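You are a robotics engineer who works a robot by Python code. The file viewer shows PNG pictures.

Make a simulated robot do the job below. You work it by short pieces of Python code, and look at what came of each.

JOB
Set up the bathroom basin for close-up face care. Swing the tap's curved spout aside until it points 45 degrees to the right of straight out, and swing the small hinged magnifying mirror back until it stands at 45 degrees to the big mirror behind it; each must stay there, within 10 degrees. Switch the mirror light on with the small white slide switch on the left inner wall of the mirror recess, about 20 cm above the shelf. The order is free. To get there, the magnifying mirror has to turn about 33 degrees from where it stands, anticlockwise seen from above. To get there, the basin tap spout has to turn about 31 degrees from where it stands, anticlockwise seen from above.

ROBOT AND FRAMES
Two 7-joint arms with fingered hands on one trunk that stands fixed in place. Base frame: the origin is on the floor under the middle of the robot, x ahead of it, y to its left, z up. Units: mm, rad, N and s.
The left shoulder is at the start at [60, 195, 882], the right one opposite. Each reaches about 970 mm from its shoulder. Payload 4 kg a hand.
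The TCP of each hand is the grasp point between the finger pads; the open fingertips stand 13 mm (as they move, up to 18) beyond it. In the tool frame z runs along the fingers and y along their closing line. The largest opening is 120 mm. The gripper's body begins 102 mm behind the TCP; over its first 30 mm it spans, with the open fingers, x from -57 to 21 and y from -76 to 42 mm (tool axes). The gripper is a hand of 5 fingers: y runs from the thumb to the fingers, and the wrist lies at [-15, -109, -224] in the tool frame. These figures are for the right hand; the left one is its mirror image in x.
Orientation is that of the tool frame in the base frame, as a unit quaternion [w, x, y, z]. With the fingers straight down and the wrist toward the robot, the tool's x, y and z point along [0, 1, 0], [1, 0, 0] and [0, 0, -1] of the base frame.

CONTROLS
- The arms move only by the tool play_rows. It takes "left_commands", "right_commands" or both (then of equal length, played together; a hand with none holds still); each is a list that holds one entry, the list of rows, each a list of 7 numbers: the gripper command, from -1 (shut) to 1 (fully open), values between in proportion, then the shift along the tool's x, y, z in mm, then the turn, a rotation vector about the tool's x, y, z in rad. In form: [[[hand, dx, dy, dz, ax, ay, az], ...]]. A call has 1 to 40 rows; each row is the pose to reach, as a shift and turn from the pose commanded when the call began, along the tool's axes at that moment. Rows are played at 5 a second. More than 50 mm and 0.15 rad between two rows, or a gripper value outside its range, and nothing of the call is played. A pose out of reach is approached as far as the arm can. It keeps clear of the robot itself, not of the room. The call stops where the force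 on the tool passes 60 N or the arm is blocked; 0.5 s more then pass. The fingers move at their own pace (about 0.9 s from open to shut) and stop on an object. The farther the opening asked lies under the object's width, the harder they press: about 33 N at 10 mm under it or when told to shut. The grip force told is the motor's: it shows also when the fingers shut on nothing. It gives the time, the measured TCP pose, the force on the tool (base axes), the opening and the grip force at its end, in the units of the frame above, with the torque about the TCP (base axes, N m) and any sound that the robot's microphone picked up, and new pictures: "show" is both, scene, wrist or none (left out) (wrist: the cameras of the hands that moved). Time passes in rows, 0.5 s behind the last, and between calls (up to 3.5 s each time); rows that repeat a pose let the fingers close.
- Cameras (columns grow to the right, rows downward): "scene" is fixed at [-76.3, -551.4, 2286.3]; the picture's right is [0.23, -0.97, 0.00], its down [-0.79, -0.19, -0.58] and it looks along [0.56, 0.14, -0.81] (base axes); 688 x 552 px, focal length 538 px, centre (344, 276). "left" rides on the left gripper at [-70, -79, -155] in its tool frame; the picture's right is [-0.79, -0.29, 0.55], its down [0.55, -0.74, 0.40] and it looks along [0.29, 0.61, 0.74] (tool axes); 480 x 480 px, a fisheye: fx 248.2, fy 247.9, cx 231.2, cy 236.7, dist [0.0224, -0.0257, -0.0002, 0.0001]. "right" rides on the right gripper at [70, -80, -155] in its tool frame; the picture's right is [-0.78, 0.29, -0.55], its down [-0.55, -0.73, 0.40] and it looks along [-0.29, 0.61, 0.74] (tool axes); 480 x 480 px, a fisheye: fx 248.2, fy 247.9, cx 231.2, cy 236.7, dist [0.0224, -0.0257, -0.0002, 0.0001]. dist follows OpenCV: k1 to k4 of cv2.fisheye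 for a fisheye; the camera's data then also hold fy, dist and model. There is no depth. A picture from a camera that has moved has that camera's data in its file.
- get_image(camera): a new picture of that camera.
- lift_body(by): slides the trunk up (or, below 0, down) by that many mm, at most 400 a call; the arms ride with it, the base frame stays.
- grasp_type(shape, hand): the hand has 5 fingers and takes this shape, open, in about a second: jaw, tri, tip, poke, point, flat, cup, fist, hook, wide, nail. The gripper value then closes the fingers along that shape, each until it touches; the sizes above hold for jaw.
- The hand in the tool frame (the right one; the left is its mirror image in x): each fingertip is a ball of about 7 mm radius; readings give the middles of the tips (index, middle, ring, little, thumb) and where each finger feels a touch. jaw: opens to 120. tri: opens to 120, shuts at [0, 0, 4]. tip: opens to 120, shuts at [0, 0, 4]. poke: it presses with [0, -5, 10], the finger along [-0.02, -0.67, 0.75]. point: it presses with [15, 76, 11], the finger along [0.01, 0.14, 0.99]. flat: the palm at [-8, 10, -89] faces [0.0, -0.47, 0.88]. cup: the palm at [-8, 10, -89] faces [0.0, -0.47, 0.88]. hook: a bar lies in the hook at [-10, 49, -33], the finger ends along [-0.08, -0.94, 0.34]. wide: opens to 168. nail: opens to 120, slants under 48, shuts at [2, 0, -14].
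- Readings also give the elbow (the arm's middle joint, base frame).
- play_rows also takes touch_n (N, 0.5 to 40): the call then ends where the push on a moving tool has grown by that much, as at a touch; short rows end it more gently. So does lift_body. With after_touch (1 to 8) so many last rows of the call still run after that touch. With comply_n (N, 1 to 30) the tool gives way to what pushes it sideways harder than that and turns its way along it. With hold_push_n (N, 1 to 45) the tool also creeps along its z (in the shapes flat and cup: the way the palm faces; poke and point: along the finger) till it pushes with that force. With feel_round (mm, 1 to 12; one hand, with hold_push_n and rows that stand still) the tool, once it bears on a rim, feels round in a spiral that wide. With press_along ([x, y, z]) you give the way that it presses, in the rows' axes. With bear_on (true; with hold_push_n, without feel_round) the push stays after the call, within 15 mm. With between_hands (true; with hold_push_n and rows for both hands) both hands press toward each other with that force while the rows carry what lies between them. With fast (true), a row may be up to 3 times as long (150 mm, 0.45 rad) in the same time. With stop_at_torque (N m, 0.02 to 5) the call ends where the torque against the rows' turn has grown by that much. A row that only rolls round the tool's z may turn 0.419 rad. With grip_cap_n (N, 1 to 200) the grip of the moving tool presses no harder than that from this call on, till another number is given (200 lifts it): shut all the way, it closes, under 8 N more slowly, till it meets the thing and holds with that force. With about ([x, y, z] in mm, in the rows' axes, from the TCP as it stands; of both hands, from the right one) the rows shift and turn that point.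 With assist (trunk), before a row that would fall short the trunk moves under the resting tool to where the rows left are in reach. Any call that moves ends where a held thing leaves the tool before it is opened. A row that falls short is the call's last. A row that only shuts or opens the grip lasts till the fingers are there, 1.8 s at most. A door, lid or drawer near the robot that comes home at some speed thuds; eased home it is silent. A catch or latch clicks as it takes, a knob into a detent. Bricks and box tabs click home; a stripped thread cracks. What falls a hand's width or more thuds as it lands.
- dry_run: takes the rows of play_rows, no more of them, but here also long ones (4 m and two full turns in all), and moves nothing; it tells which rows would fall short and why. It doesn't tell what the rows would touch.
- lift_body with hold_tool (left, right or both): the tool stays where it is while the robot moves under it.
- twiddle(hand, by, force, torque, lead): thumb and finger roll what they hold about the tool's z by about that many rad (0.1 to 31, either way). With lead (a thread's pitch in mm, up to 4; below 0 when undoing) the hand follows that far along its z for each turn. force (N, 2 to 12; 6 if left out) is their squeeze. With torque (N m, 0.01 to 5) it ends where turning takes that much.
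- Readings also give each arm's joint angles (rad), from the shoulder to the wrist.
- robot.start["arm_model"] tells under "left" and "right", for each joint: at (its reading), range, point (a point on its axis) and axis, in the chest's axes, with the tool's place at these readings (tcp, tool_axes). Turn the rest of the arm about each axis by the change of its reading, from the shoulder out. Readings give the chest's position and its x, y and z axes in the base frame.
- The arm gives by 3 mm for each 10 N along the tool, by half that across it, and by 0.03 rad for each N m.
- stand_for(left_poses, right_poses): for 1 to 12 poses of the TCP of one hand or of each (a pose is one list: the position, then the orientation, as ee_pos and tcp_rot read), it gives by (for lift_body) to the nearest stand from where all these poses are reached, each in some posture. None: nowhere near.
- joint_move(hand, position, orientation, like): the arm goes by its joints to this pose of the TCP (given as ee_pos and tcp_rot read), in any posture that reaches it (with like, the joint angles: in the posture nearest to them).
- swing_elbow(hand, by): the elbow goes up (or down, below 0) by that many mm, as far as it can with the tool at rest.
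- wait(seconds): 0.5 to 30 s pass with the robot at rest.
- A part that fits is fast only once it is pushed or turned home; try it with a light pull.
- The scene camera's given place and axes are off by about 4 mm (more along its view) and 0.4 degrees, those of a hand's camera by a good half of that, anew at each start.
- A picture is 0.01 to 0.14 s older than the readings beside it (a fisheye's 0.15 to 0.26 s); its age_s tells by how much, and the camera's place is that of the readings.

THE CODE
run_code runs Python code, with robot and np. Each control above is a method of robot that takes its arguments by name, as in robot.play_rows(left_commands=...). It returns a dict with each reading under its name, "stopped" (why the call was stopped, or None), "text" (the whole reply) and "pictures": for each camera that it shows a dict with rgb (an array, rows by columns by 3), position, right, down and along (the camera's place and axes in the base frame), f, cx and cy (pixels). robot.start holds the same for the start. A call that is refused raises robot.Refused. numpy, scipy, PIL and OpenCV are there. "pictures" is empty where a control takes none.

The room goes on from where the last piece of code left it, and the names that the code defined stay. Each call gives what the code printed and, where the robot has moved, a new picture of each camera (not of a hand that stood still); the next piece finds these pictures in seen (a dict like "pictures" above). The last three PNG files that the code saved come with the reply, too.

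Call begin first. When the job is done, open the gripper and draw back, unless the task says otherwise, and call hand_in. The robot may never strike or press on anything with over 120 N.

Request:
begin()

```text
The code runs in /workdir/runs/start0.
time_s: 0.0
left_ee_pos: [455.6, 194.7, 1314.9]
left_tcp_rot: [-0.001, 0.707, 0.707, -0.001]
left_wrist_force: [0.2, -0.3, 0.9]
left_moment: [0.02, 0.0, 0.0]
left_width: 119.4
left_grasp_force: 0.1
left_shape: jaw
left_fingertips: [[-6.2, 67.2, 4.7], [10.8, 65.7, 5.4], [27.7, 67.5, -0.1], [43.4, 69.4, -18.2], [0.1, -66.9, 2.4]]
left_joint angles: [-0.511, 0.276, 0.508, 0.609, -0.934, 1.937, 0.36]
left_elbow: [161.1, 232.0, 1220.4]
right_ee_pos: [577.8, -194.2, 1238.2]
right_tcp_rot: [-0.001, 0.707, 0.707, -0.002]
right_wrist_force: [-0.4, -0.5, 0.3]
right_moment: [0.01, -0.01, 0.01]
right_width: 119.7
right_grasp_force: 0.1
right_shape: jaw
right_fingertips: [[6.5, 66.6, 4.3], [-11.3, 66.8, 5.6], [-28.1, 67.2, 0.2], [-42.7, 68.9, -17.7], [0.2, -66.5, 1.5]]
right_joint angles: [-0.346, 0.374, 0.398, 0.717, -0.784, 1.648, 0.335]
right_elbow: [203.0, -238.4, 1203.3]
trunk travel left (down, up): [-304.0, 286.0]
chest position: [4.2, -0.4, 883.5]
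chest axes: [[1.0, 0.0012, -0.0058], [-0.0012, 1.0, -0.0005], [0.0058, 0.0005, 1.0]]
at 0 s; pictures: scene, right, left
```

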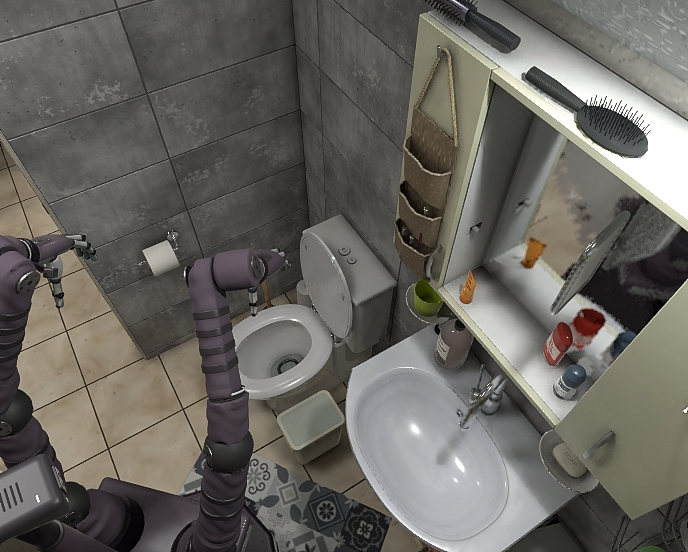

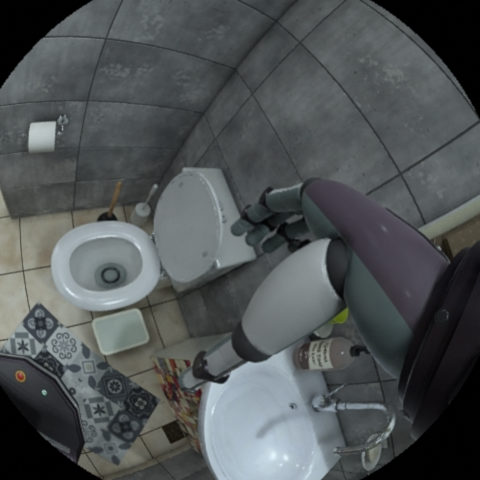

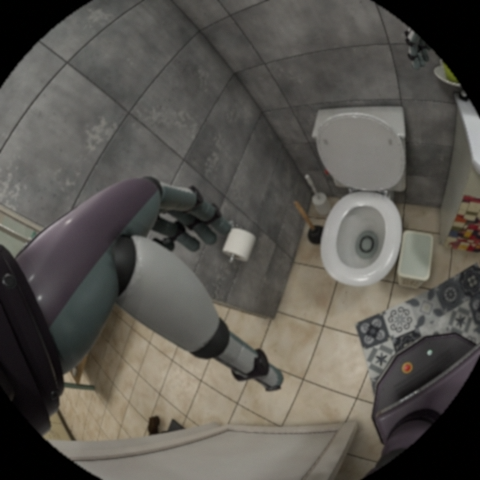

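```python
import numpy as np, cv2, pprint
from PIL import Image
s=robot.start
print(s.keys())
pprint.pprint(s['arm_model'])
for k,v in s['pictures'].items():
    print(k,{a:b for a,b in v.items() if a!='rgb'})
def crop(p,box,sc,name):
    im=Image.fromarray(p['rgb']).crop(box)
    im=im.resize((im.width*sc,im.height*sc),Image.BICUBIC); im.save(name)
P0=s['pictures']
crop(P0['scene'],(420,150,688,420),4,'a.png')
crop(P0['scene'],(340,320,600,552),4,'b.png')
crop(P0['right'],(240,300,440,480),5,'c.png')
```

```text
dict_keys(['stopped', 'text', 'time_s', 'left_ee_pos', 'left_tcp_rot', 'left_wrist_force', 'left_moment', 'left_width', 'left_grasp_force', 'left_shape', 'left_fingertips', 'left_joint angles', 'left_elbow', 'right_ee_pos', 'right_tcp_rot', 'right_wrist_force', 'right_moment', 'right_width', 'right_grasp_force', 'right_shape', 'right_fingertips', 'right_joint angles', 'right_elbow', 'trunk travel left (down, up)', 'chest position', 'chest axes', 'pictures', 'arm_model'])
{'left': {'at': [-0.51138,
                 0.27576,
                 0.50754,
                 0.60999,
                 -0.93288,
                 1.93732,
                 0.35919],
          'axis': [[-0.0054, 0.3424, 0.9396],
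                   [0.4912, 0.8193, -0.2957],
                   [-0.232, -0.2042, -0.9511],
                   [0.8373, 0.4557, -0.3021],
                   [-0.4738, 0.3289, -0.8169],
                   [0.2793, 0.9359, 0.2148],
                   [-0.6099, 0.0001, 0.7925]],
          'point': [[55.8, 137.3, -156.1],
                    [54.9, 194.2, 0.0],
                    [79.4, 215.8, 100.5],
                    [155.3, 233.5, 337.5],
                    [198.6, 227.4, 448.5],
                    [330.7, 209.0, 659.0],
                    [373.4, 209.0, 603.5]],
          'range': [[-2.25147, 2.25147],
                    [-1.46608, 2.05949],
                    [-2.56563, 2.56563],
                    [0.03491, 2.56563],
                    [-2.86234, 2.86234],
                    [-2.00713, 2.00713],
                    [-3.00197, 3.00197]],
          'slides': [False, False, False, False, False, False, False],
          'tcp': [441.5, 194.0, 436.4],
          'tool_axes': [[0.0008, 1.0, 0.0005],
                        [1.0, -0.0008, 0.0101],
                        [0.0101, 0.0004, -1.0]]},
 'right': {'at': [-0.34627,
                  0.37402,
                  0.39794,
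                  0.71646,
                  -0.78383,
                  1.64829,
                  0.33563],
           'axis': [[0.0054, 0.3434, -0.9392],
                    [-0.3412, 0.8835, 0.3211],
                    [0.3384, -0.2032, 0.9188],
                    [-0.6545, 0.6508, 0.3849],
                    [0.6992, 0.3272, 0.6356],
                    [-0.2604, 0.9446, -0.1999],
                    [0.6097, 0.0004, -0.7926]],
           'point': [[55.8, -138.0, -156.3],
                     [54.9, -195.1, -0.2],
                     [90.6, -216.6, 96.9],
                     [199.6, -239.1, 320.2],
                     [267.9, -227.9, 417.4],
                     [452.9, -210.5, 583.2],
                     [495.6, -210.5, 527.8]],
           'range': [[-2.25147, 2.25147],
                     [-1.46608, 2.05949],
                     [-2.56563, 2.56563],
                     [0.03491, 2.56563],
                     [-2.86234, 2.86234],
                     [-2.00713, 2.00713],
                     [-3.00197, 3.00197]],
           'slides': [False, False, False, False, False, False, False],
           'tcp': [563.8, -195.3, 360.7],
           'tool_axes': [[0.0007, 1.0, 0.001],
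                         [1.0, -0.0007, 0.0099],
                         [0.0099, 0.001, -1.0]]}}
scene {'position': array([ -76.3, -551.4, 2286.3]), 'right': array([ 0.2345, -0.9721,  0.    ]), 'down': array([-0.7915, -0.1909, -0.5805]), 'along': array([ 0.5643,  0.1361, -0.8142]), 'f': 538.1, 'cx': 344.0, 'cy': 276.0, 'age_s': 0.097}
right {'position': array([ 498.6, -124.6, 1391.7]), 'right': array([ 0.2931, -0.7844,  0.5466]), 'down': array([-0.7354, -0.5505, -0.3953]), 'along': array([ 0.611 , -0.2861, -0.7381]), 'f': 248.2, 'cx': 231.2, 'cy': 236.7, 'fy': 247.9, 'dist': array([ 0.0224, -0.0257, -0.0002,  0.0001]), 'model': 'fisheye', 'age_s': 0.212}
left {'position': array([ 378.4,  124.3, 1469.8]), 'right': array([-0.2903, -0.7857, -0.5462]), 'down': array([-0.7354,  0.5484, -0.398 ]), 'along': array([ 0.6123,  0.2862, -0.737 ]), 'f': 248.2, 'cx': 231.2, 'cy': 236.7, 'fy': 247.9, 'dist': array([ 0.0224, -0.0257, -0.0002,  0.0001]), 'model': 'fisheye', 'age_s': 0.194}
at 0 s; pictures: a.png, b.png, c.png
```

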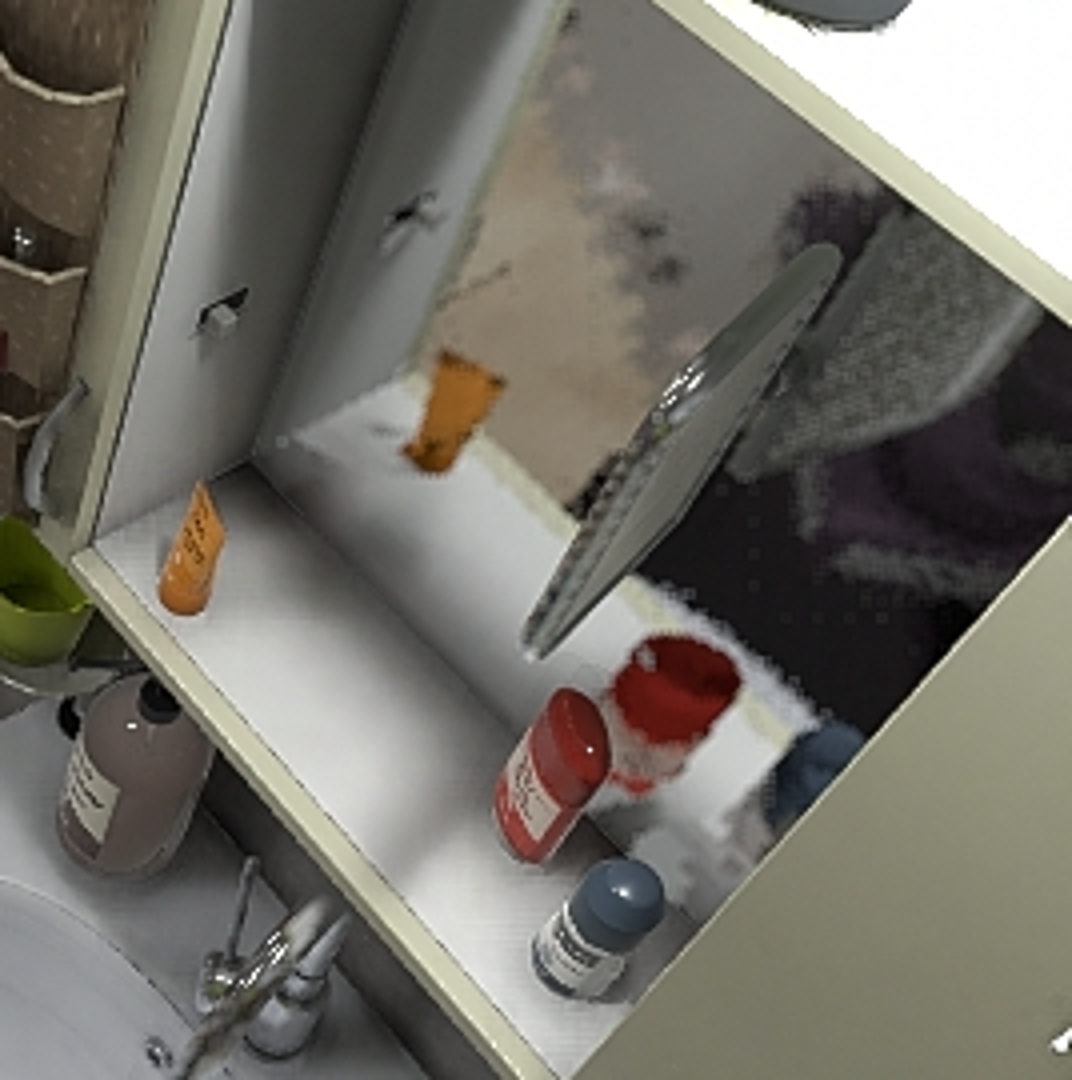

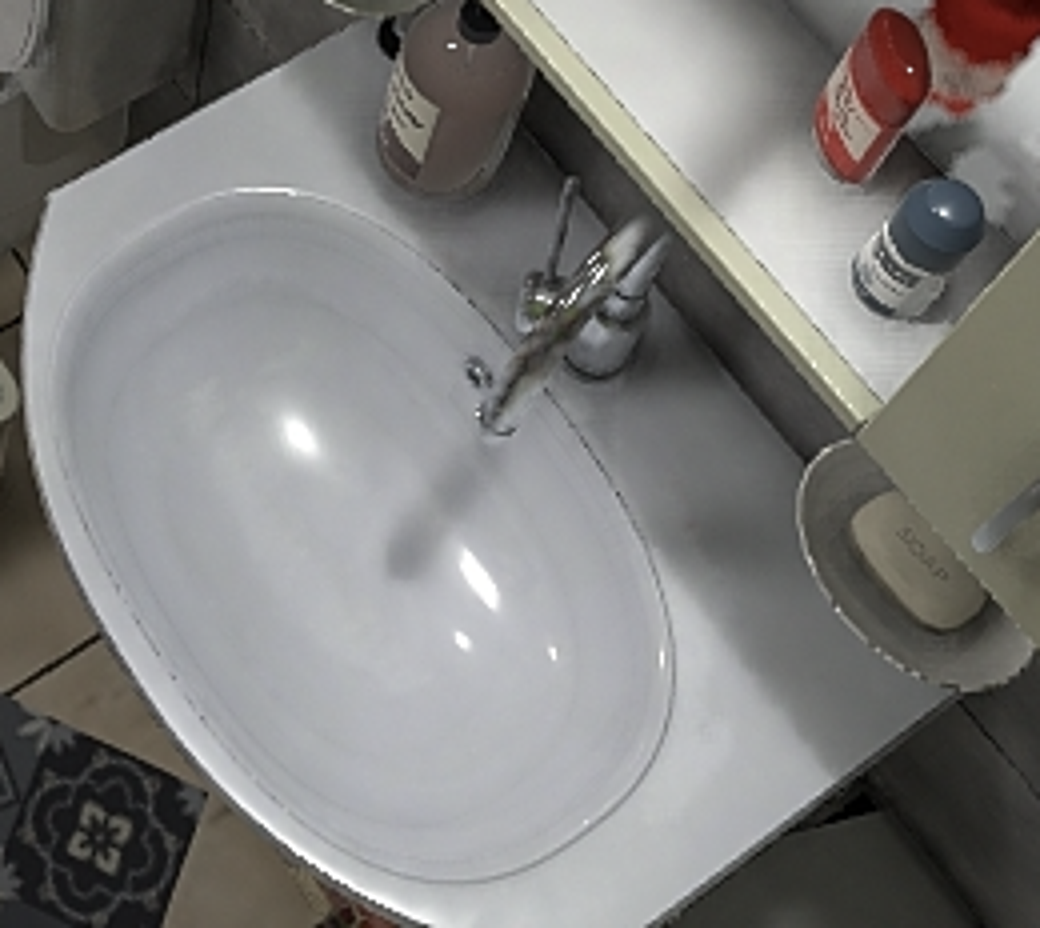

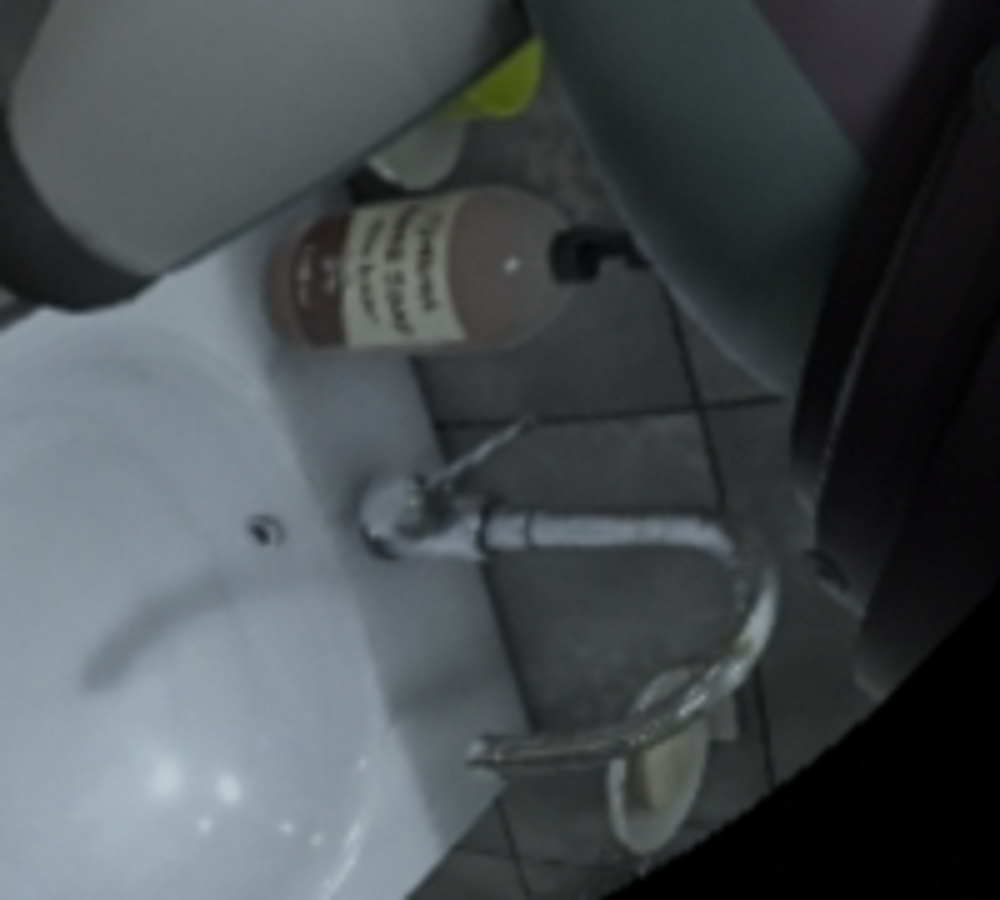

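```python
from scipy.spatial.transform import Rotation as R, Slerp
np.set_printoptions(precision=2,suppress=True,linewidth=150)
def ray(p,u,v):
    fx=p['f']; fy=p.get('fy',fx)
    x=(u-p['cx'])/fx; y=(v-p['cy'])/fy
    if p.get('model')=='fisheye':
        td=np.hypot(x,y); k=p['dist']; t=td
        for _ in range(20):
            f=t*(1+k[0]*t**2+k[1]*t**4+k[2]*t**6+k[3]*t**8)-td
            df=1+3*k[0]*t**2+5*k[1]*t**4+7*k[2]*t**6+9*k[3]*t**8
            t-=f/df
        d=np.array([np.sin(t)*x/max(td,1e-9),np.sin(t)*y/max(td,1e-9),np.cos(t)])
    else:
        d=np.array([x,y,1.]); d/=np.linalg.norm(d)
    w=d[0]*p['right']+d[1]*p['down']+d[2]*p['along']
    return np.array(p['position'],float), w/np.linalg.norm(w)
def proj(p,X):
    X=np.asarray(X,float); d=X-p['position']
    x=d@p['right']; y=d@p['down']; z=d@p['along']
    fx=p['f']; fy=p.get('fy',fx)
    if p.get('model')=='fisheye':
        r=np.hypot(x,y); t=np.arctan2(r,z); k=p['dist']
        td=t*(1+k[0]*t**2+k[1]*t**4+k[2]*t**6+k[3]*t**8)
        return np.stack([p['cx']+fx*td*x/r,p['cy']+fy*td*y/r],-1)
    return np.stack([p['cx']+fx*x/z,p['cy']+fy*y/z],-1)
def tri(*obs):
    A=np.zeros((3,3)); b=np.zeros(3); rs=[]
    for p,u,v in obs:
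        o,d=ray(p,u,v); M=np.eye(3)-np.outer(d,d); A+=M; b+=M@o; rs.append((o,M))
    X=np.linalg.solve(A,b)
    return X,[round(float(np.linalg.norm(M@(X-o))),1) for o,M in rs]
def onz(p,u,v,z):
    o,d=ray(p,u,v); return o+d*(z-o[2])/d[2]
def onplane(p,u,v,X0,n):
    o,d=ray(p,u,v); return o+d*((X0-o)@n)/(d@n)
def cp(box,sc,x,y): return (box[0]+(x+.5)/sc-.5, box[1]+(y+.5)/sc-.5)
A=lambda x,y:(P0['scene'],)+cp((420,150),4,x,y)
B=lambda x,y:(P0['scene'],)+cp((340,320),4,x,y)
C=lambda x,y:(P0['right'],)+cp((240,300),5,x,y)
print('tip',tri(B(495,425),C(478,752)))
print('overflow',tri(B(478,372),C(265,530)))
print('lever tip',tri(B(572,183),C(530,420)))
print('collar',tri(B(630,290),C(528,530)))
print('base',tri(B(600,352),C(385,520)))
print('soap',tri(B(920,560),C(655,770)))
print('bottle',tri(B(480,25),C(565,255)))
for z in (1100,1150,1200):
    a=onz(*A(75,562),z); b=onz(*A(530,1078),z); c=onz(*A(250,460),z); d=onz(*A(97,545),z)
    print(z,a,b,c,d,np.degrees(np.arctan2(*(b-a)[[1,0]])),np.degrees(np.arctan2(*(c-d)[[1,0]])))
```

```text
tip (array([ 437.35, -723.69, 1024.71]), [1.9, 1.9])
overflow (array([ 553.47, -734.79,  827.36]), [2.3, 2.3])
lever tip (array([ 630.16, -760.14,  988.82]), [3.2, 3.2])
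collar (array([ 570.04, -806.23,  972.48]), [2.5, 2.5])
base (array([ 574.42, -811.44,  859.06]), [2.5, 2.5])
soap (array([ 413.69, -972.35, 1018.56]), [1.6, 1.6])
bottle (array([ 701.07, -680.84, 1046.92]), [3.8, 3.8])
1100 [ 759.89 -607.76 1100.  ] [ 468.07 -907.39 1100.  ] [ 872.27 -713.23 1100.  ] [ 776.98 -620.19 1100.  ] -134.2434249996887 -44.31399151933826
1150 [ 724.65 -605.38 1150.  ] [ 445.13 -892.39 1150.  ] [ 832.29 -706.41 1150.  ] [ 741.02 -617.29 1150.  ] -134.2434249996887 -44.31399151933826
1200 [ 689.41 -603.01 1200.  ] [ 422.18 -877.38 1200.  ] [ 792.31 -699.58 1200.  ] [ 705.05 -614.39 1200.  ] -134.24342499968867 -44.313991519338266
at 0 s; pictures: none, as the robot has not moved
```

```python
ang=np.radians(-44.3)
U=np.array([np.cos(ang),np.sin(ang),0]); S=np.array([np.sin(ang),-np.cos(ang),0]); Z=np.array([0,0,1.])
O=np.array([724.7,-605.4,0])
def L(X): X=np.asarray(X,float)-O; return np.stack([X@S,X@U,X@Z],-1)
def W(s,d,z): return O+s*S+d*U+z*Z
def q2R(q): return R.from_quat([q[1],q[2],q[3],q[0]]).as_matrix()
def R2q(M): q=R.from_matrix(M).as_quat(); return [float(q[3]),float(q[0]),float(q[1]),float(q[2])]
last=robot.start
def pose(r=None):
    r=r or last
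    return np.array(r['right_ee_pos'],float),q2R(r['right_tcp_rot'])
def Rz(a): return R.from_rotvec([0,0,np.radians(a)]).as_matrix()
def ori(yaw,pitch,roll=0):
    # tool z along U turned by yaw (ccw), pitched down by pitch; roll 0: tool x to the left, y up
    f=Rz(yaw)@U; l=np.cross(Z,f); p=np.radians(pitch)
    z=f*np.cos(p)-Z*np.sin(p); y=np.cross(z,l)
    return np.stack([l,y,z],1)@Rz(roll)
GRIP=1.0
def mkrows(way,step=25,astep=0.09,grip=None,hold=1):
    p0,R0=pose(); g=GRIP if grip is None else grip
    rows=[]; pa,Ra=p0,R0
    for pb,Rb in way:
        pb=np.asarray(pb,float)
        rv=R.from_matrix(Ra.T@Rb).as_rotvec()
        n=max(1,int(np.ceil(max(np.linalg.norm(pb-pa)/step,np.linalg.norm(rv)/astep))))
        for i in range(1,n+1):
            p=pa+(pb-pa)*i/n; M=Ra@R.from_rotvec(rv*i/n).as_matrix()
            rows.append([float(g)]+[float(x) for x in R0.T@(p-p0)]+[float(x) for x in R.from_matrix(R0.T@M).as_rotvec()])
        pa,Ra=pb,Rb
    rows+= [rows[-1]]*hold
    return rows
def rep(r):
    global last
    last=r
    p,M=pose(r)
    print('stopped',r['stopped'],'t',r['time_s'],'| tcp',p,'loc',L(p),'F',r['right_wrist_force'],'M',r['right_moment'],'w',r['right_width'],r['right_grasp_force'])
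    print('   elbow loc',L(r['right_elbow']),'wrist loc',L(p+M@[-15,-109,-224]),'q',r['right_joint angles'])
    for l in r['text'].split('\n'):
        if not l.startswith(('left_','right_','chest','time_s','trunk travel')): print('   >',l)
def go(way,step=25,astep=0.09,grip=None,hold=1,**kw):
    global GRIP
    if grip is not None: GRIP=grip
    rows=mkrows(way,step,astep,grip,hold)
    assert len(rows)<=40,len(rows)
    r=robot.play_rows(right_commands=[rows],**kw); rep(r); return r
def dry(way,step=45,astep=0.14):
    r=robot.dry_run(right_commands=[mkrows(way,step,astep,hold=0)]); print(r['text']); return r
print(L([572,-808,859]),L([437,-724,1025]),L([60,-195,882]),L(pose()[0]))
dry([(W(170,-260,1330),ori(-15,35))])
```

```text
[251.65  32.21 859.  ] [ 285.82 -123.07 1025.  ] [ 170.52 -762.35  882.  ] [-191.7  -392.32 1238.2 ]
every row is in reach
right fingertips at the last pose, as now bent (base frame): [[445.0, -580.0, 1379.0], [430.0, -588.0, 1379.0], [414.0, -594.0, 1383.0], [393.0, -590.0, 1394.0], [399.0, -514.0, 1271.0]]
at 0 s; pictures: scene
```

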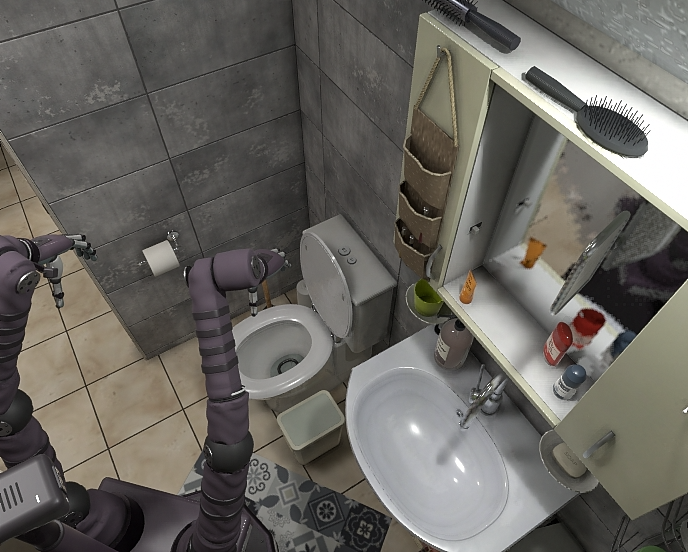

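```python
r=go([(W(170,-260,1330),ori(-15,35))],step=25,astep=0.08,hold=2)
```

```text
stopped None t 5.0 | tcp [ 417.3 -544.9 1327.8] loc [ 171.39 -262.26 1327.8 ] F [0.1, -0.4, -0.5] M [0.02, 0.02, -0.02] w 119.8 0.0
   elbow loc [ 325.86 -769.76 1203.  ] wrist loc [ 122.28 -503.67 1367.7 ] q [0.058, -0.433, 0.059, 1.796, -1.813, 0.969, 1.363]
   > right joints allow a turn about the tool's z of: [1.571, -1.92]
at 5 s; pictures: scene, right
```

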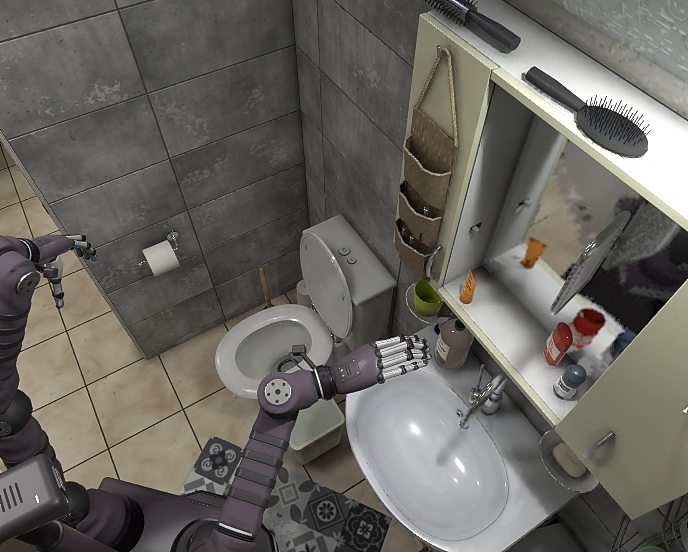

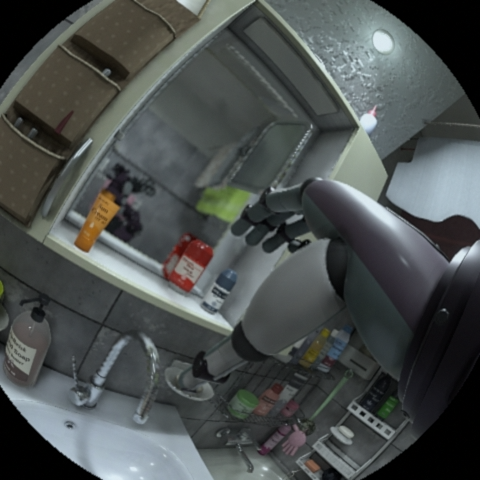

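```python
def rect(p,target,fov=50,size=1000,name=None,gamma=1.0,grid=True):
    a=np.asarray(target,float)-p['position']; a/=np.linalg.norm(a)
    rr=np.cross(a,Z); rr/=np.linalg.norm(rr); dd=np.cross(a,rr)
    f=size/2/np.tan(np.radians(fov/2))
    uu,vv=np.meshgrid(np.arange(size),np.arange(size))
    D=a+((uu-size/2)/f)[...,None]*rr+((vv-size/2)/f)[...,None]*dd
    m=proj(p,p['position']+D*1000).astype(np.float32)
    im=cv2.remap(p['rgb'],m[...,0],m[...,1],cv2.INTER_CUBIC)
    if gamma!=1: im=(255*(im/255.)**gamma).astype(np.uint8)
    v=dict(rgb=im,position=np.array(p['position']),right=rr,down=dd,along=a,f=f,cx=size/2,cy=size/2)
    if name: save(v,name,grid=grid)
    return v
def save(v,name,pts=(),lines=(),grid=True):
    im=np.ascontiguousarray(v['rgb']).copy()
    if grid:
        for k in range(100,im.shape[0],100):
            cv2.line(im,(k,0),(k,10),(255,255,0),1); cv2.putText(im,str(k),(k-14,24),0,0.4,(255,255,0),1)
            cv2.line(im,(0,k),(10,k),(255,255,0),1); cv2.putText(im,str(k),(12,k+4),0,0.4,(255,255,0),1)
    for X in pts:
        u=proj(v,X); cv2.circle(im,(int(round(u[0])),int(round(u[1]))),3,(255,0,255),1)
    for ln in lines:
        u=proj(v,np.array(ln)); cv2.polylines(im,[np.round(u).astype(np.int32)],False,(0,255,255),1,cv2.LINE_AA)
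    Image.fromarray(im).save(name)
P1=dict(seen)
v1=rect(P1['right'],W(200,50,1380),80,name='a.png',gamma=0.8)
v1t=rect(P1['right'],W(260,-30,1000),45,name='b.png',gamma=0.8)
vs=rect(P1['scene'],W(200,50,1350),32,name='c.png',gamma=0.8)
```

```text
at 5 s; pictures: a.png, b.png, c.png
```

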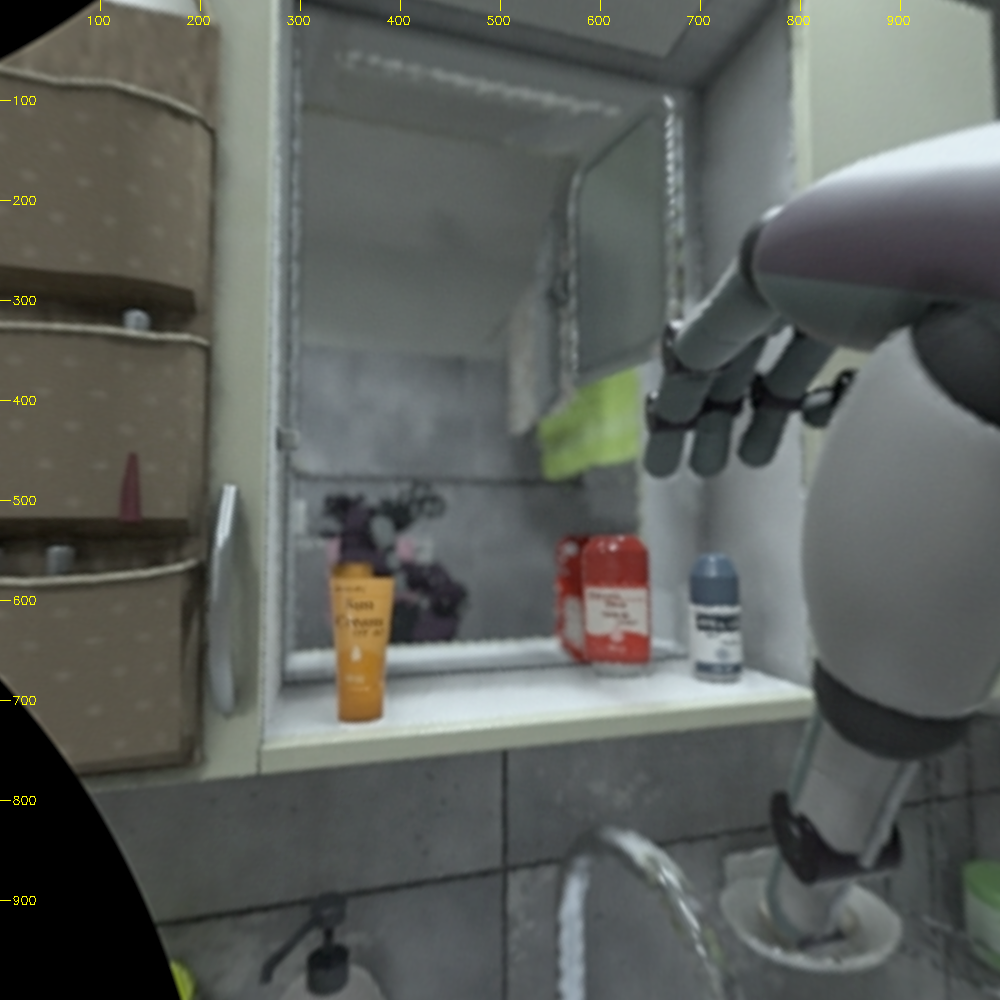

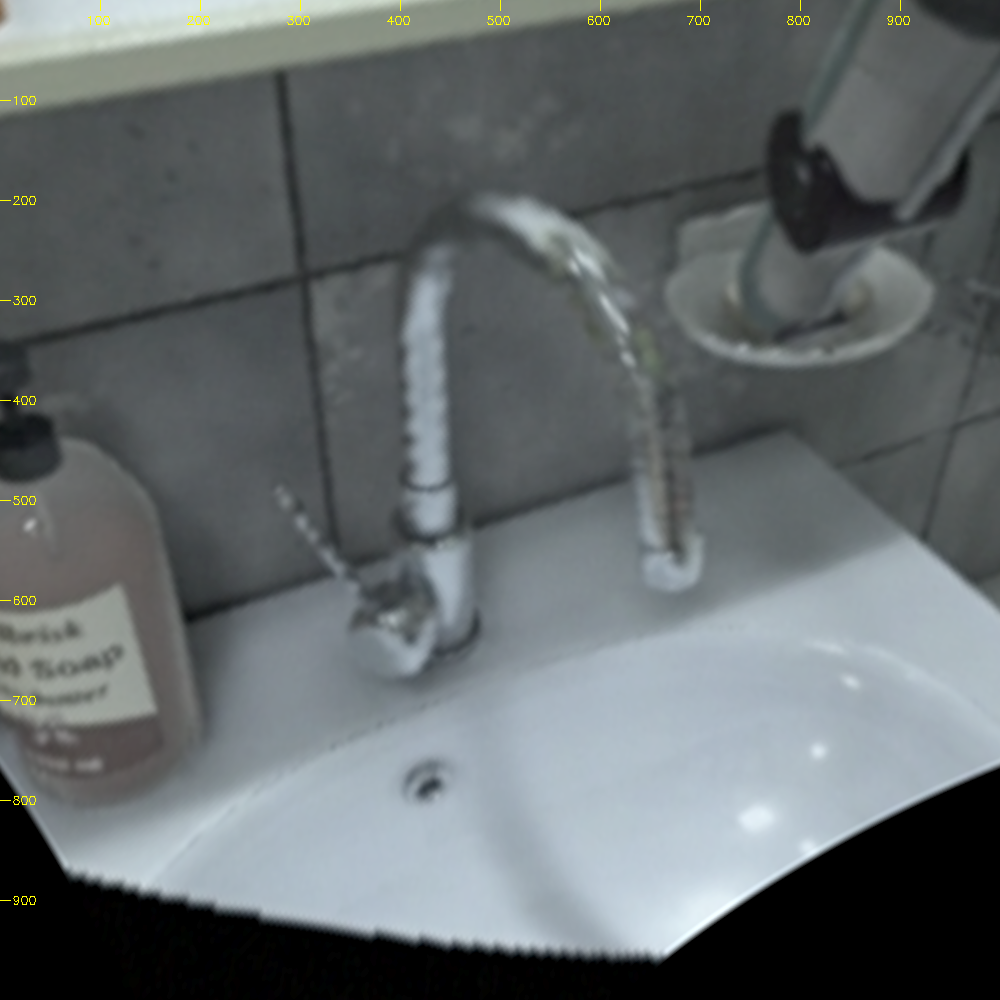

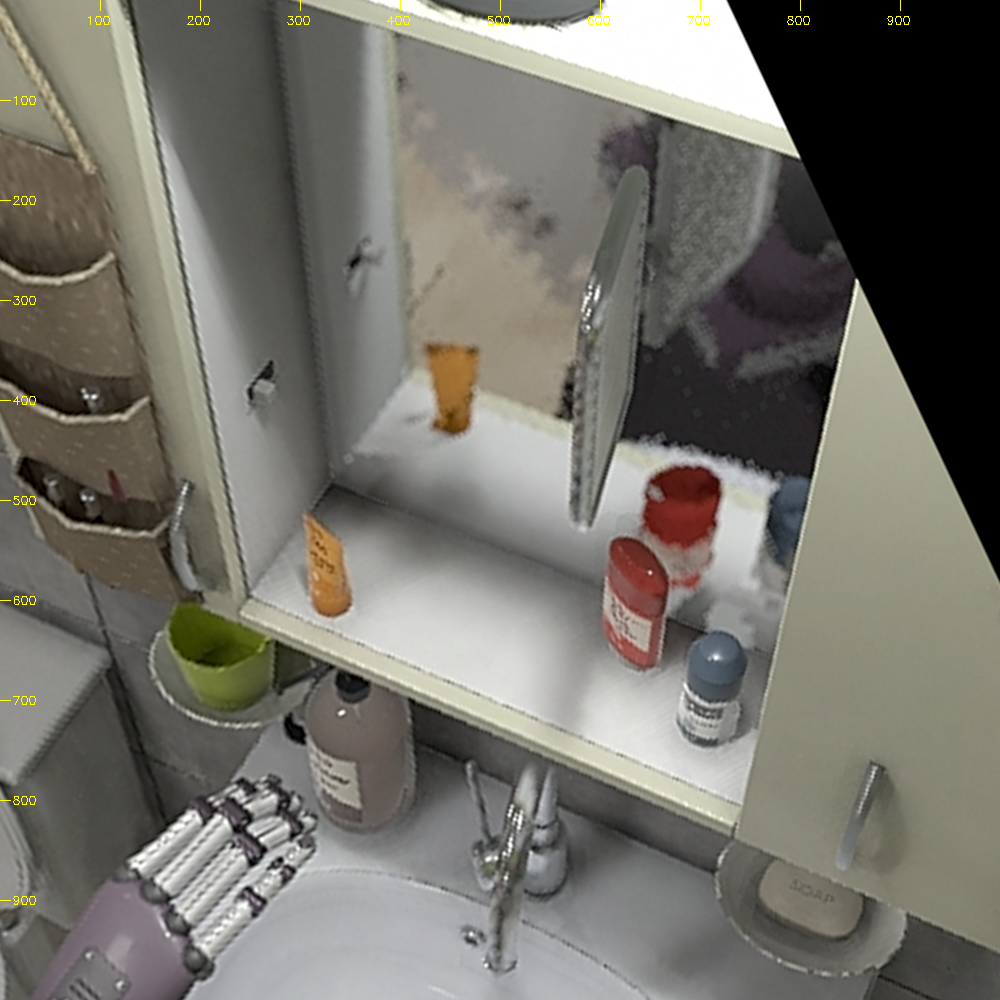

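```python
def T(name,*obs):
    X,e=tri(*obs); print(name,L(X),e); return X
T('shelf corner',(v1,262,742),(vs,243,613))
T('back corner',(v1,281,684),(vs,332,484))
T('switch',(v1,290,438),(vs,264,388))
T('mirror top out',(v1,672,100),(vs,590,305))
T('mirror top in',(v1,578,175),(vs,637,170))
T('mirror bot in',(v1,572,387),(vs,632,395))
T('tube top l',(v1,331,577),(vs,303,512))
T('tube top r',(v1,394,577),(vs,341,540))
T('tube bot',(v1,361,716),(vs,332,600))
T('red top',(v1,616,535),(vs,638,556))
T('blue top',(v1,714,554),(vs,720,652))
T('handle top',(v1,229,488),(vs,188,484))
T('tip',(v1t,672,572),(vs,502,960),C(478,752))
T('collar',(v1t,428,485),(vs,546,822),C(528,530))
T('overflow',(v1t,428,785),(vs,471,936),C(265,530))
T('lever',(v1t,280,490),(vs,471,765),C(530,420))
dry([(W(400,-230,1400),ori(-10,40))])
```

```text
shelf corner [  34.01  -43.25 1233.55] [2.8, 2.8]
back corner [  35.17   89.3  1234.99] [1.7, 1.7]
switch [  40.19   18.64 1418.12] [0.2, 0.2]
mirror top out [ 299.    -48.11 1669.71] [2.8, 2.8]
mirror top in [ 275.78   56.73 1669.16] [1.8, 1.8]
mirror bot in [ 277.38   70.11 1480.95] [4.8, 4.8]
tube top l [  69.85   -0.18 1323.22] [1.7, 1.7]
tube top r [ 108.11  -11.13 1324.03] [0.3, 0.3]
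tube bot [  89.11   -5.19 1233.24] [0.6, 0.6]
red top [ 303.02   47.06 1351.35] [0.7, 0.7]
blue top [ 376.3    12.09 1334.88] [2.3, 2.3]
handle top [  13.54  -47.69 1377.18] [2.2, 2.2]
tip [ 285.81 -122.78 1024.15] [4.7, 2.7, 2.0]
collar [251.68  29.57 970.85] [1.9, 4.0, 3.5]
overflow [212.31 -34.1  826.92] [2.9, 1.3, 4.1]
lever [176.73  40.82 987.87] [1.3, 2.3, 3.5]
every row is in reach
right fingertips at the last pose, as now bent (base frame): [[313.0, -767.0, 1447.0], [299.0, -777.0, 1447.0], [284.0, -784.0, 1451.0], [264.0, -782.0, 1463.0], [257.0, -699.0, 1346.0]]
at 5 s; pictures: scene
```

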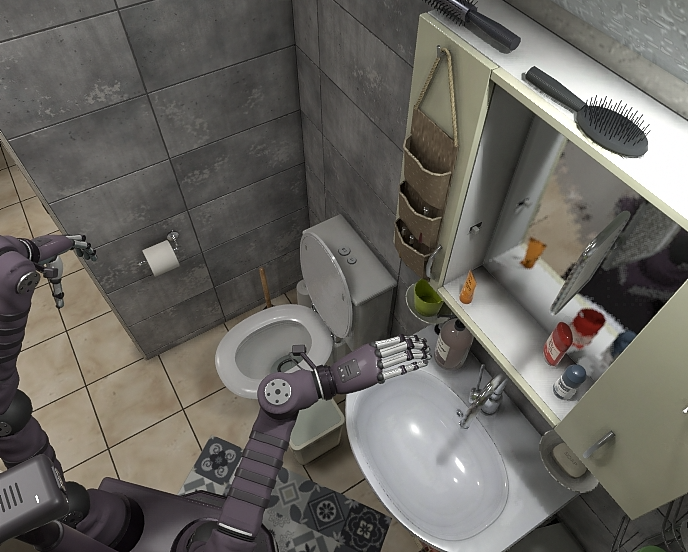

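```python
r=robot.lift_body(by=200); rep(r)
P2=dict(right=robot.get_image(camera='right')['pictures']['right'])
dry([(W(330,-230,1480),ori(-5,35))])
r=go([(W(330,-230,1480),ori(-5,35))],step=20,hold=3)
```

```text
stopped None t 8.2 | tcp [ 417.6 -544.8 1527.4] loc [ 171.11 -262.11 1527.4 ] F [-0.2, 0.7, 0.9] M [0.0, 0.05, -0.01] w 119.8 0.1
   elbow loc [ 329.28 -773.27 1397.3 ] wrist loc [ 122.   -503.52 1567.3 ] q [0.044, -0.435, 0.052, 1.796, -1.815, 0.974, 1.36]
every row is in reach
right fingertips at the last pose, as now bent (base frame): [[361.0, -710.0, 1532.0], [348.0, -721.0, 1532.0], [333.0, -730.0, 1536.0], [312.0, -729.0, 1547.0], [305.0, -654.0, 1424.0]]
stopped None t 10.8 | tcp [ 330.4 -682.5 1480.8] loc [ 330.57 -228.35 1480.8 ] F [-0.2, 0.5, -1.1] M [-0.04, -0.02, 0.0] w 119.8 0.1
   elbow loc [ 379.14 -807.75 1363.5 ] wrist loc [ 324.74 -474.81 1519.63] q [0.002, -0.632, -0.394, 1.817, -1.782, 0.391, 1.176]
   > right joints allow a turn about the tool's z of: [2.443, -0.175]
at 11 s; pictures: scene, right, left
```

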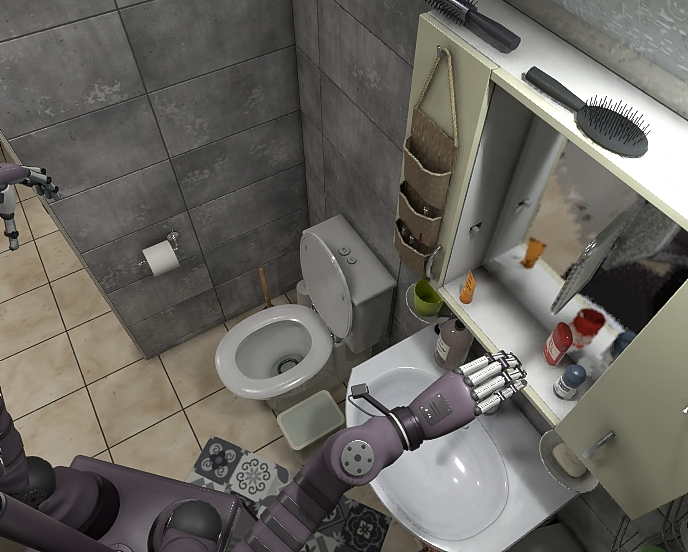

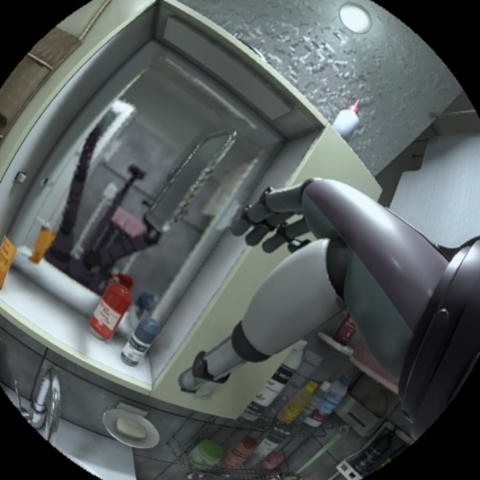

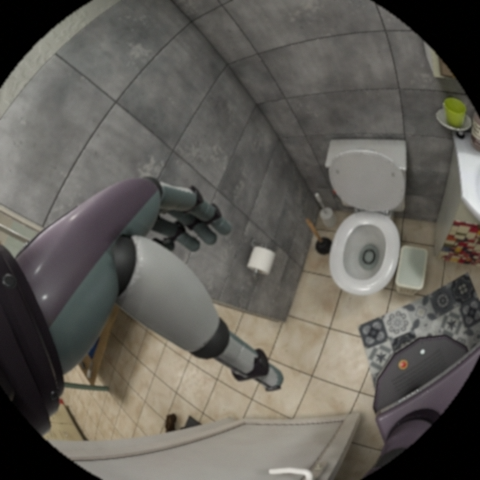

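```python
P3=dict(seen)
v3s=rect(P3['right'],W(38,19,1418),14,name='a.png',gamma=0.8)
v3m=rect(P3['right'],W(288,10,1575),42,name='b.png',gamma=0.8)
v2m=rect(P2['right'],W(288,10,1575),42,name='c.png',gamma=0.8)
print(L(P3['right']['position']),L(P2['right']['position']))
```

```text
[ 247.77 -395.22 1503.2 ] [  60.96 -410.4  1551.3 ]
at 11 s; pictures: a.png, b.png, c.png
```

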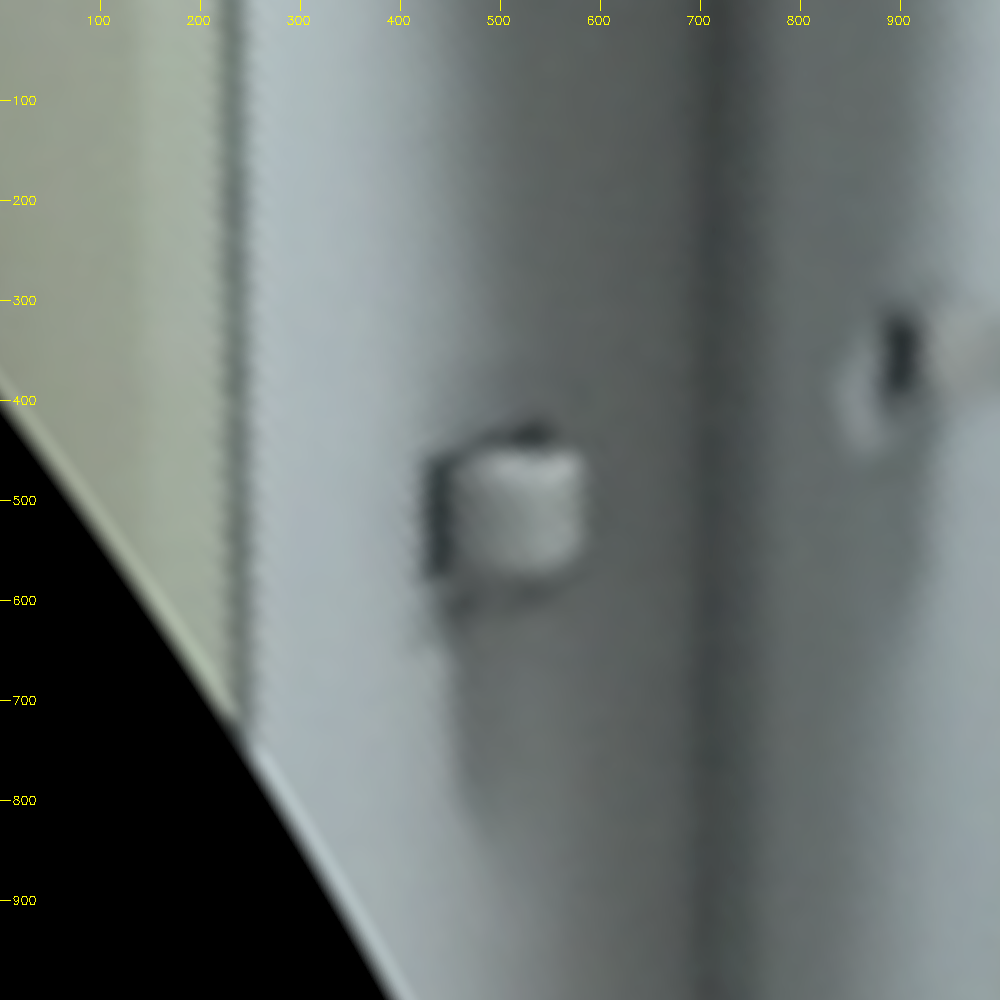

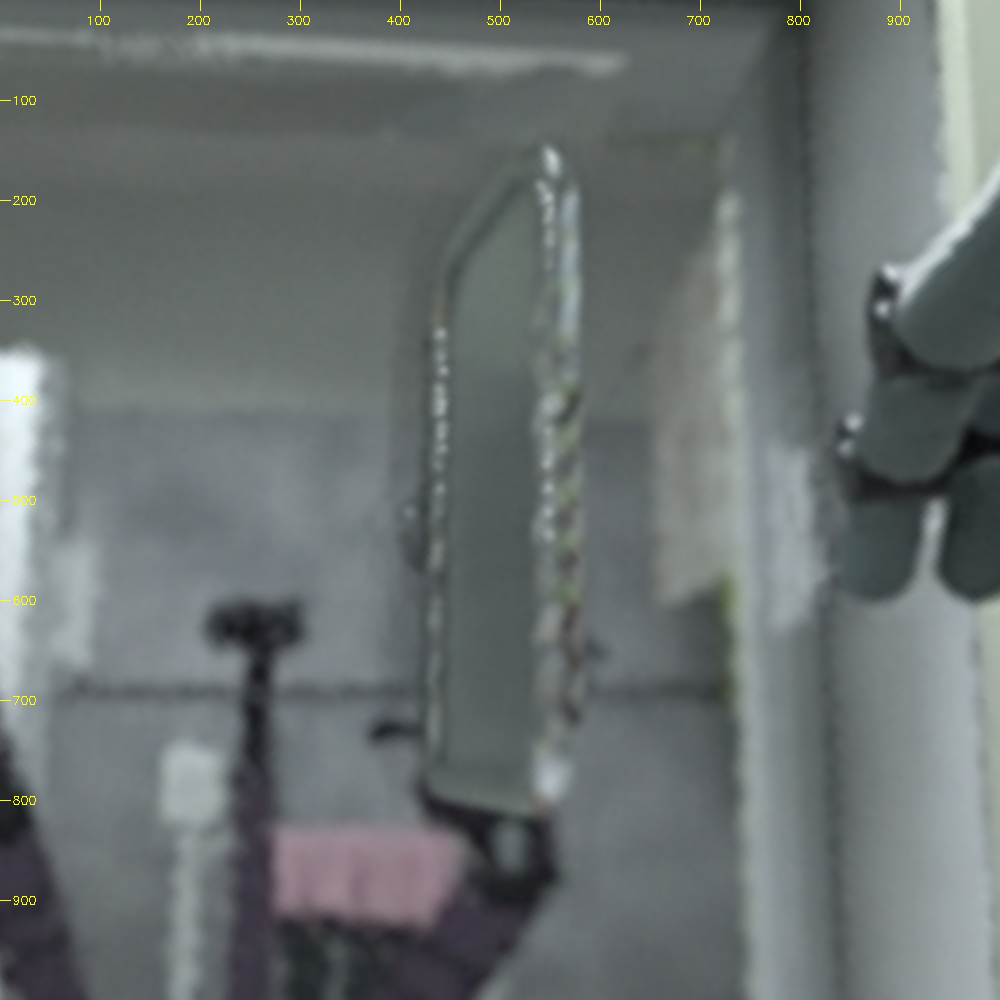

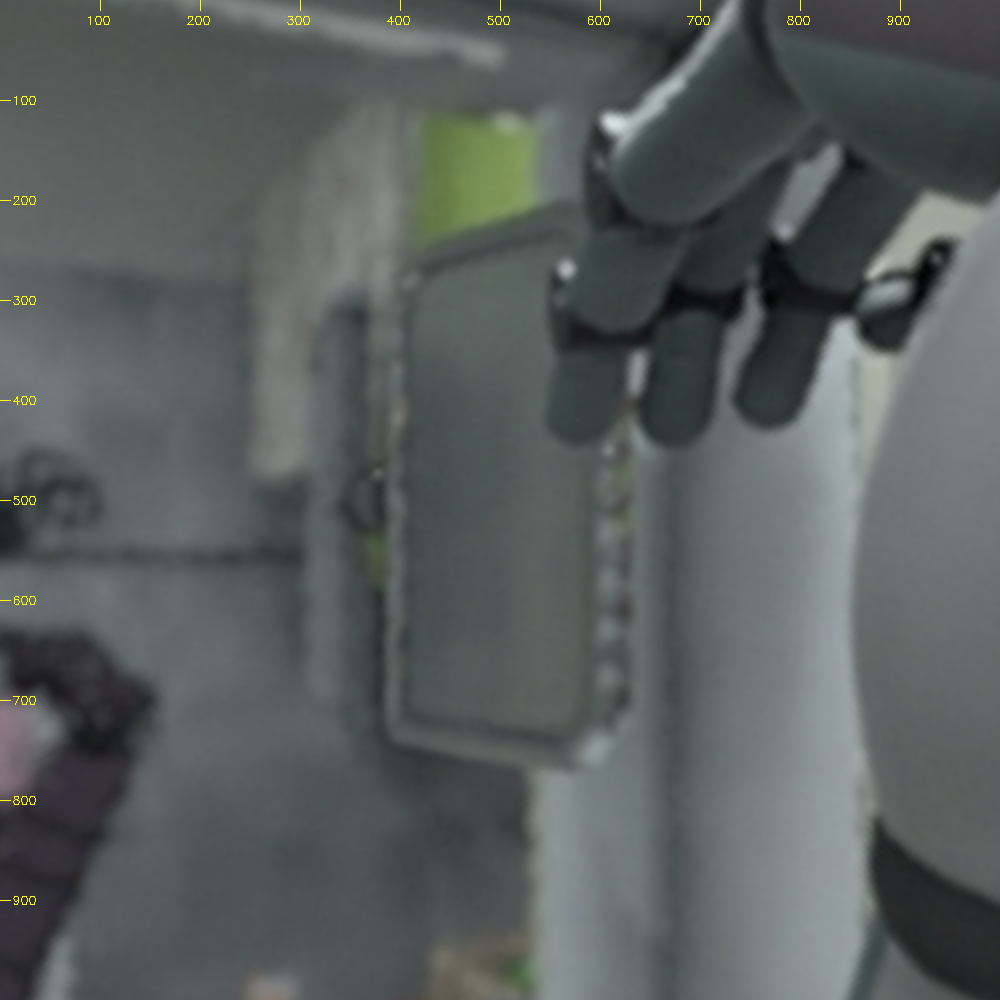

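```python
T('m bot out',(v3m,552,800),(v2m,600,755),(vs,583,520))
T('m top in',(v3m,448,265),(v2m,410,275),(vs,637,172))
T('m bot in',(v3m,435,790),(v2m,398,735))
T('hinge',(v3m,415,540),(v2m,368,500))
T('switch',(v3s,520,510),(v1,290,438),(vs,264,388))
r=robot.grasp_type(shape='point',hand='right'); rep(r); print(r['right_fingertips'])
TIP=np.array([15,76,11.])
def tp(X,M,tip=None): return (np.asarray(X,float)-M@(TIP if tip is None else tip),M)
dry([tp(W(150,-110,1470),ori(35,20))])
```

```text
m bot out [ 297.44  -39.84 1486.57] [2.0, 1.9, 1.3]
m top in [ 274.73   57.33 1667.53] [2.6, 2.0, 2.8]
m bot in [ 271.02   63.39 1483.53] [0.8, 0.8]
hinge [ 264.21   80.39 1574.77] [2.8, 2.8]
switch [  40.29   18.82 1417.68] [0.7, 0.6, 0.1]
stopped None t 12.4 | tcp [ 330.3 -682.4 1480.8] loc [ 330.56 -228.49 1480.8 ] F [0.4, 0.4, -0.2] M [0.02, 0.02, -0.02] w 0.0 0.0
   elbow loc [ 379.14 -807.75 1363.5 ] wrist loc [ 324.74 -474.95 1519.63] q [0.002, -0.634, -0.394, 1.817, -1.784, 0.391, 1.178]
[[14.0, 78.5, 3.2], [-9.1, -13.8, -62.5], [-23.8, -11.9, -71.5], [-37.2, -14.2, -71.3], [24.1, 56.6, -27.6]]
every row is in reach
right fingertips at the last pose, as now bent (base frame): [[533.0, -636.0, 1475.0], [439.0, -643.0, 1411.0], [427.0, -657.0, 1414.0], [424.0, -669.0, 1413.0], [501.0, -619.0, 1464.0]]
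at 12 s; pictures: scene, right
```

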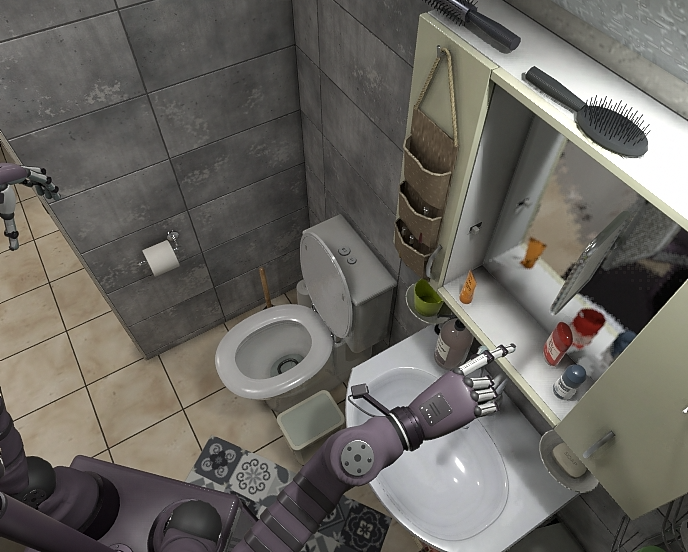

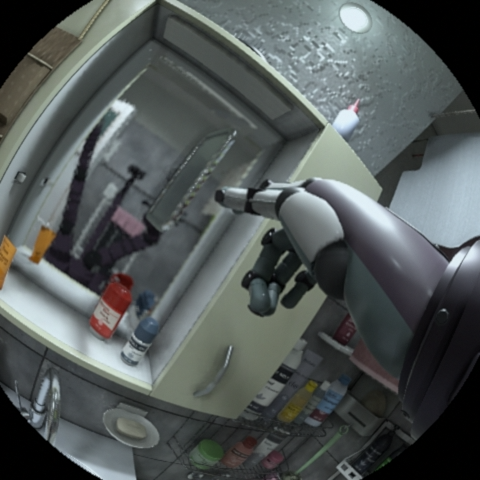

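```python
TIP=np.array([14,78.5,3.2])
r=go([tp(W(150,-110,1470),ori(35,20))],step=20,astep=0.07,hold=3)
P4=dict(right=robot.get_image(camera='right')['pictures']['right'])
v4s=rect(P4['right'],W(38,19,1418),16,name='a.png',gamma=0.8)
print(L(P4['right']['position']))
```

```text
stopped None t 16.2 | tcp [ 507.1 -644.9 1397.1] loc [ 180.25 -128.15 1397.1 ] F [0.4, 0.0, -0.4] M [0.02, 0.0, 0.01] w 114.4 0.1
   elbow loc [ 474.98 -615.16 1193.8 ] wrist loc [ 333.96 -323.02 1371.01] q [-1.065, -0.97, -1.025, 1.726, -2.478, 0.002, 1.265]
   > right joints allow a turn about the tool's z of: [2.793, -1.745]
[ 222.02 -308.7  1375.7 ]
at 16 s; pictures: scene, right, a.png
```

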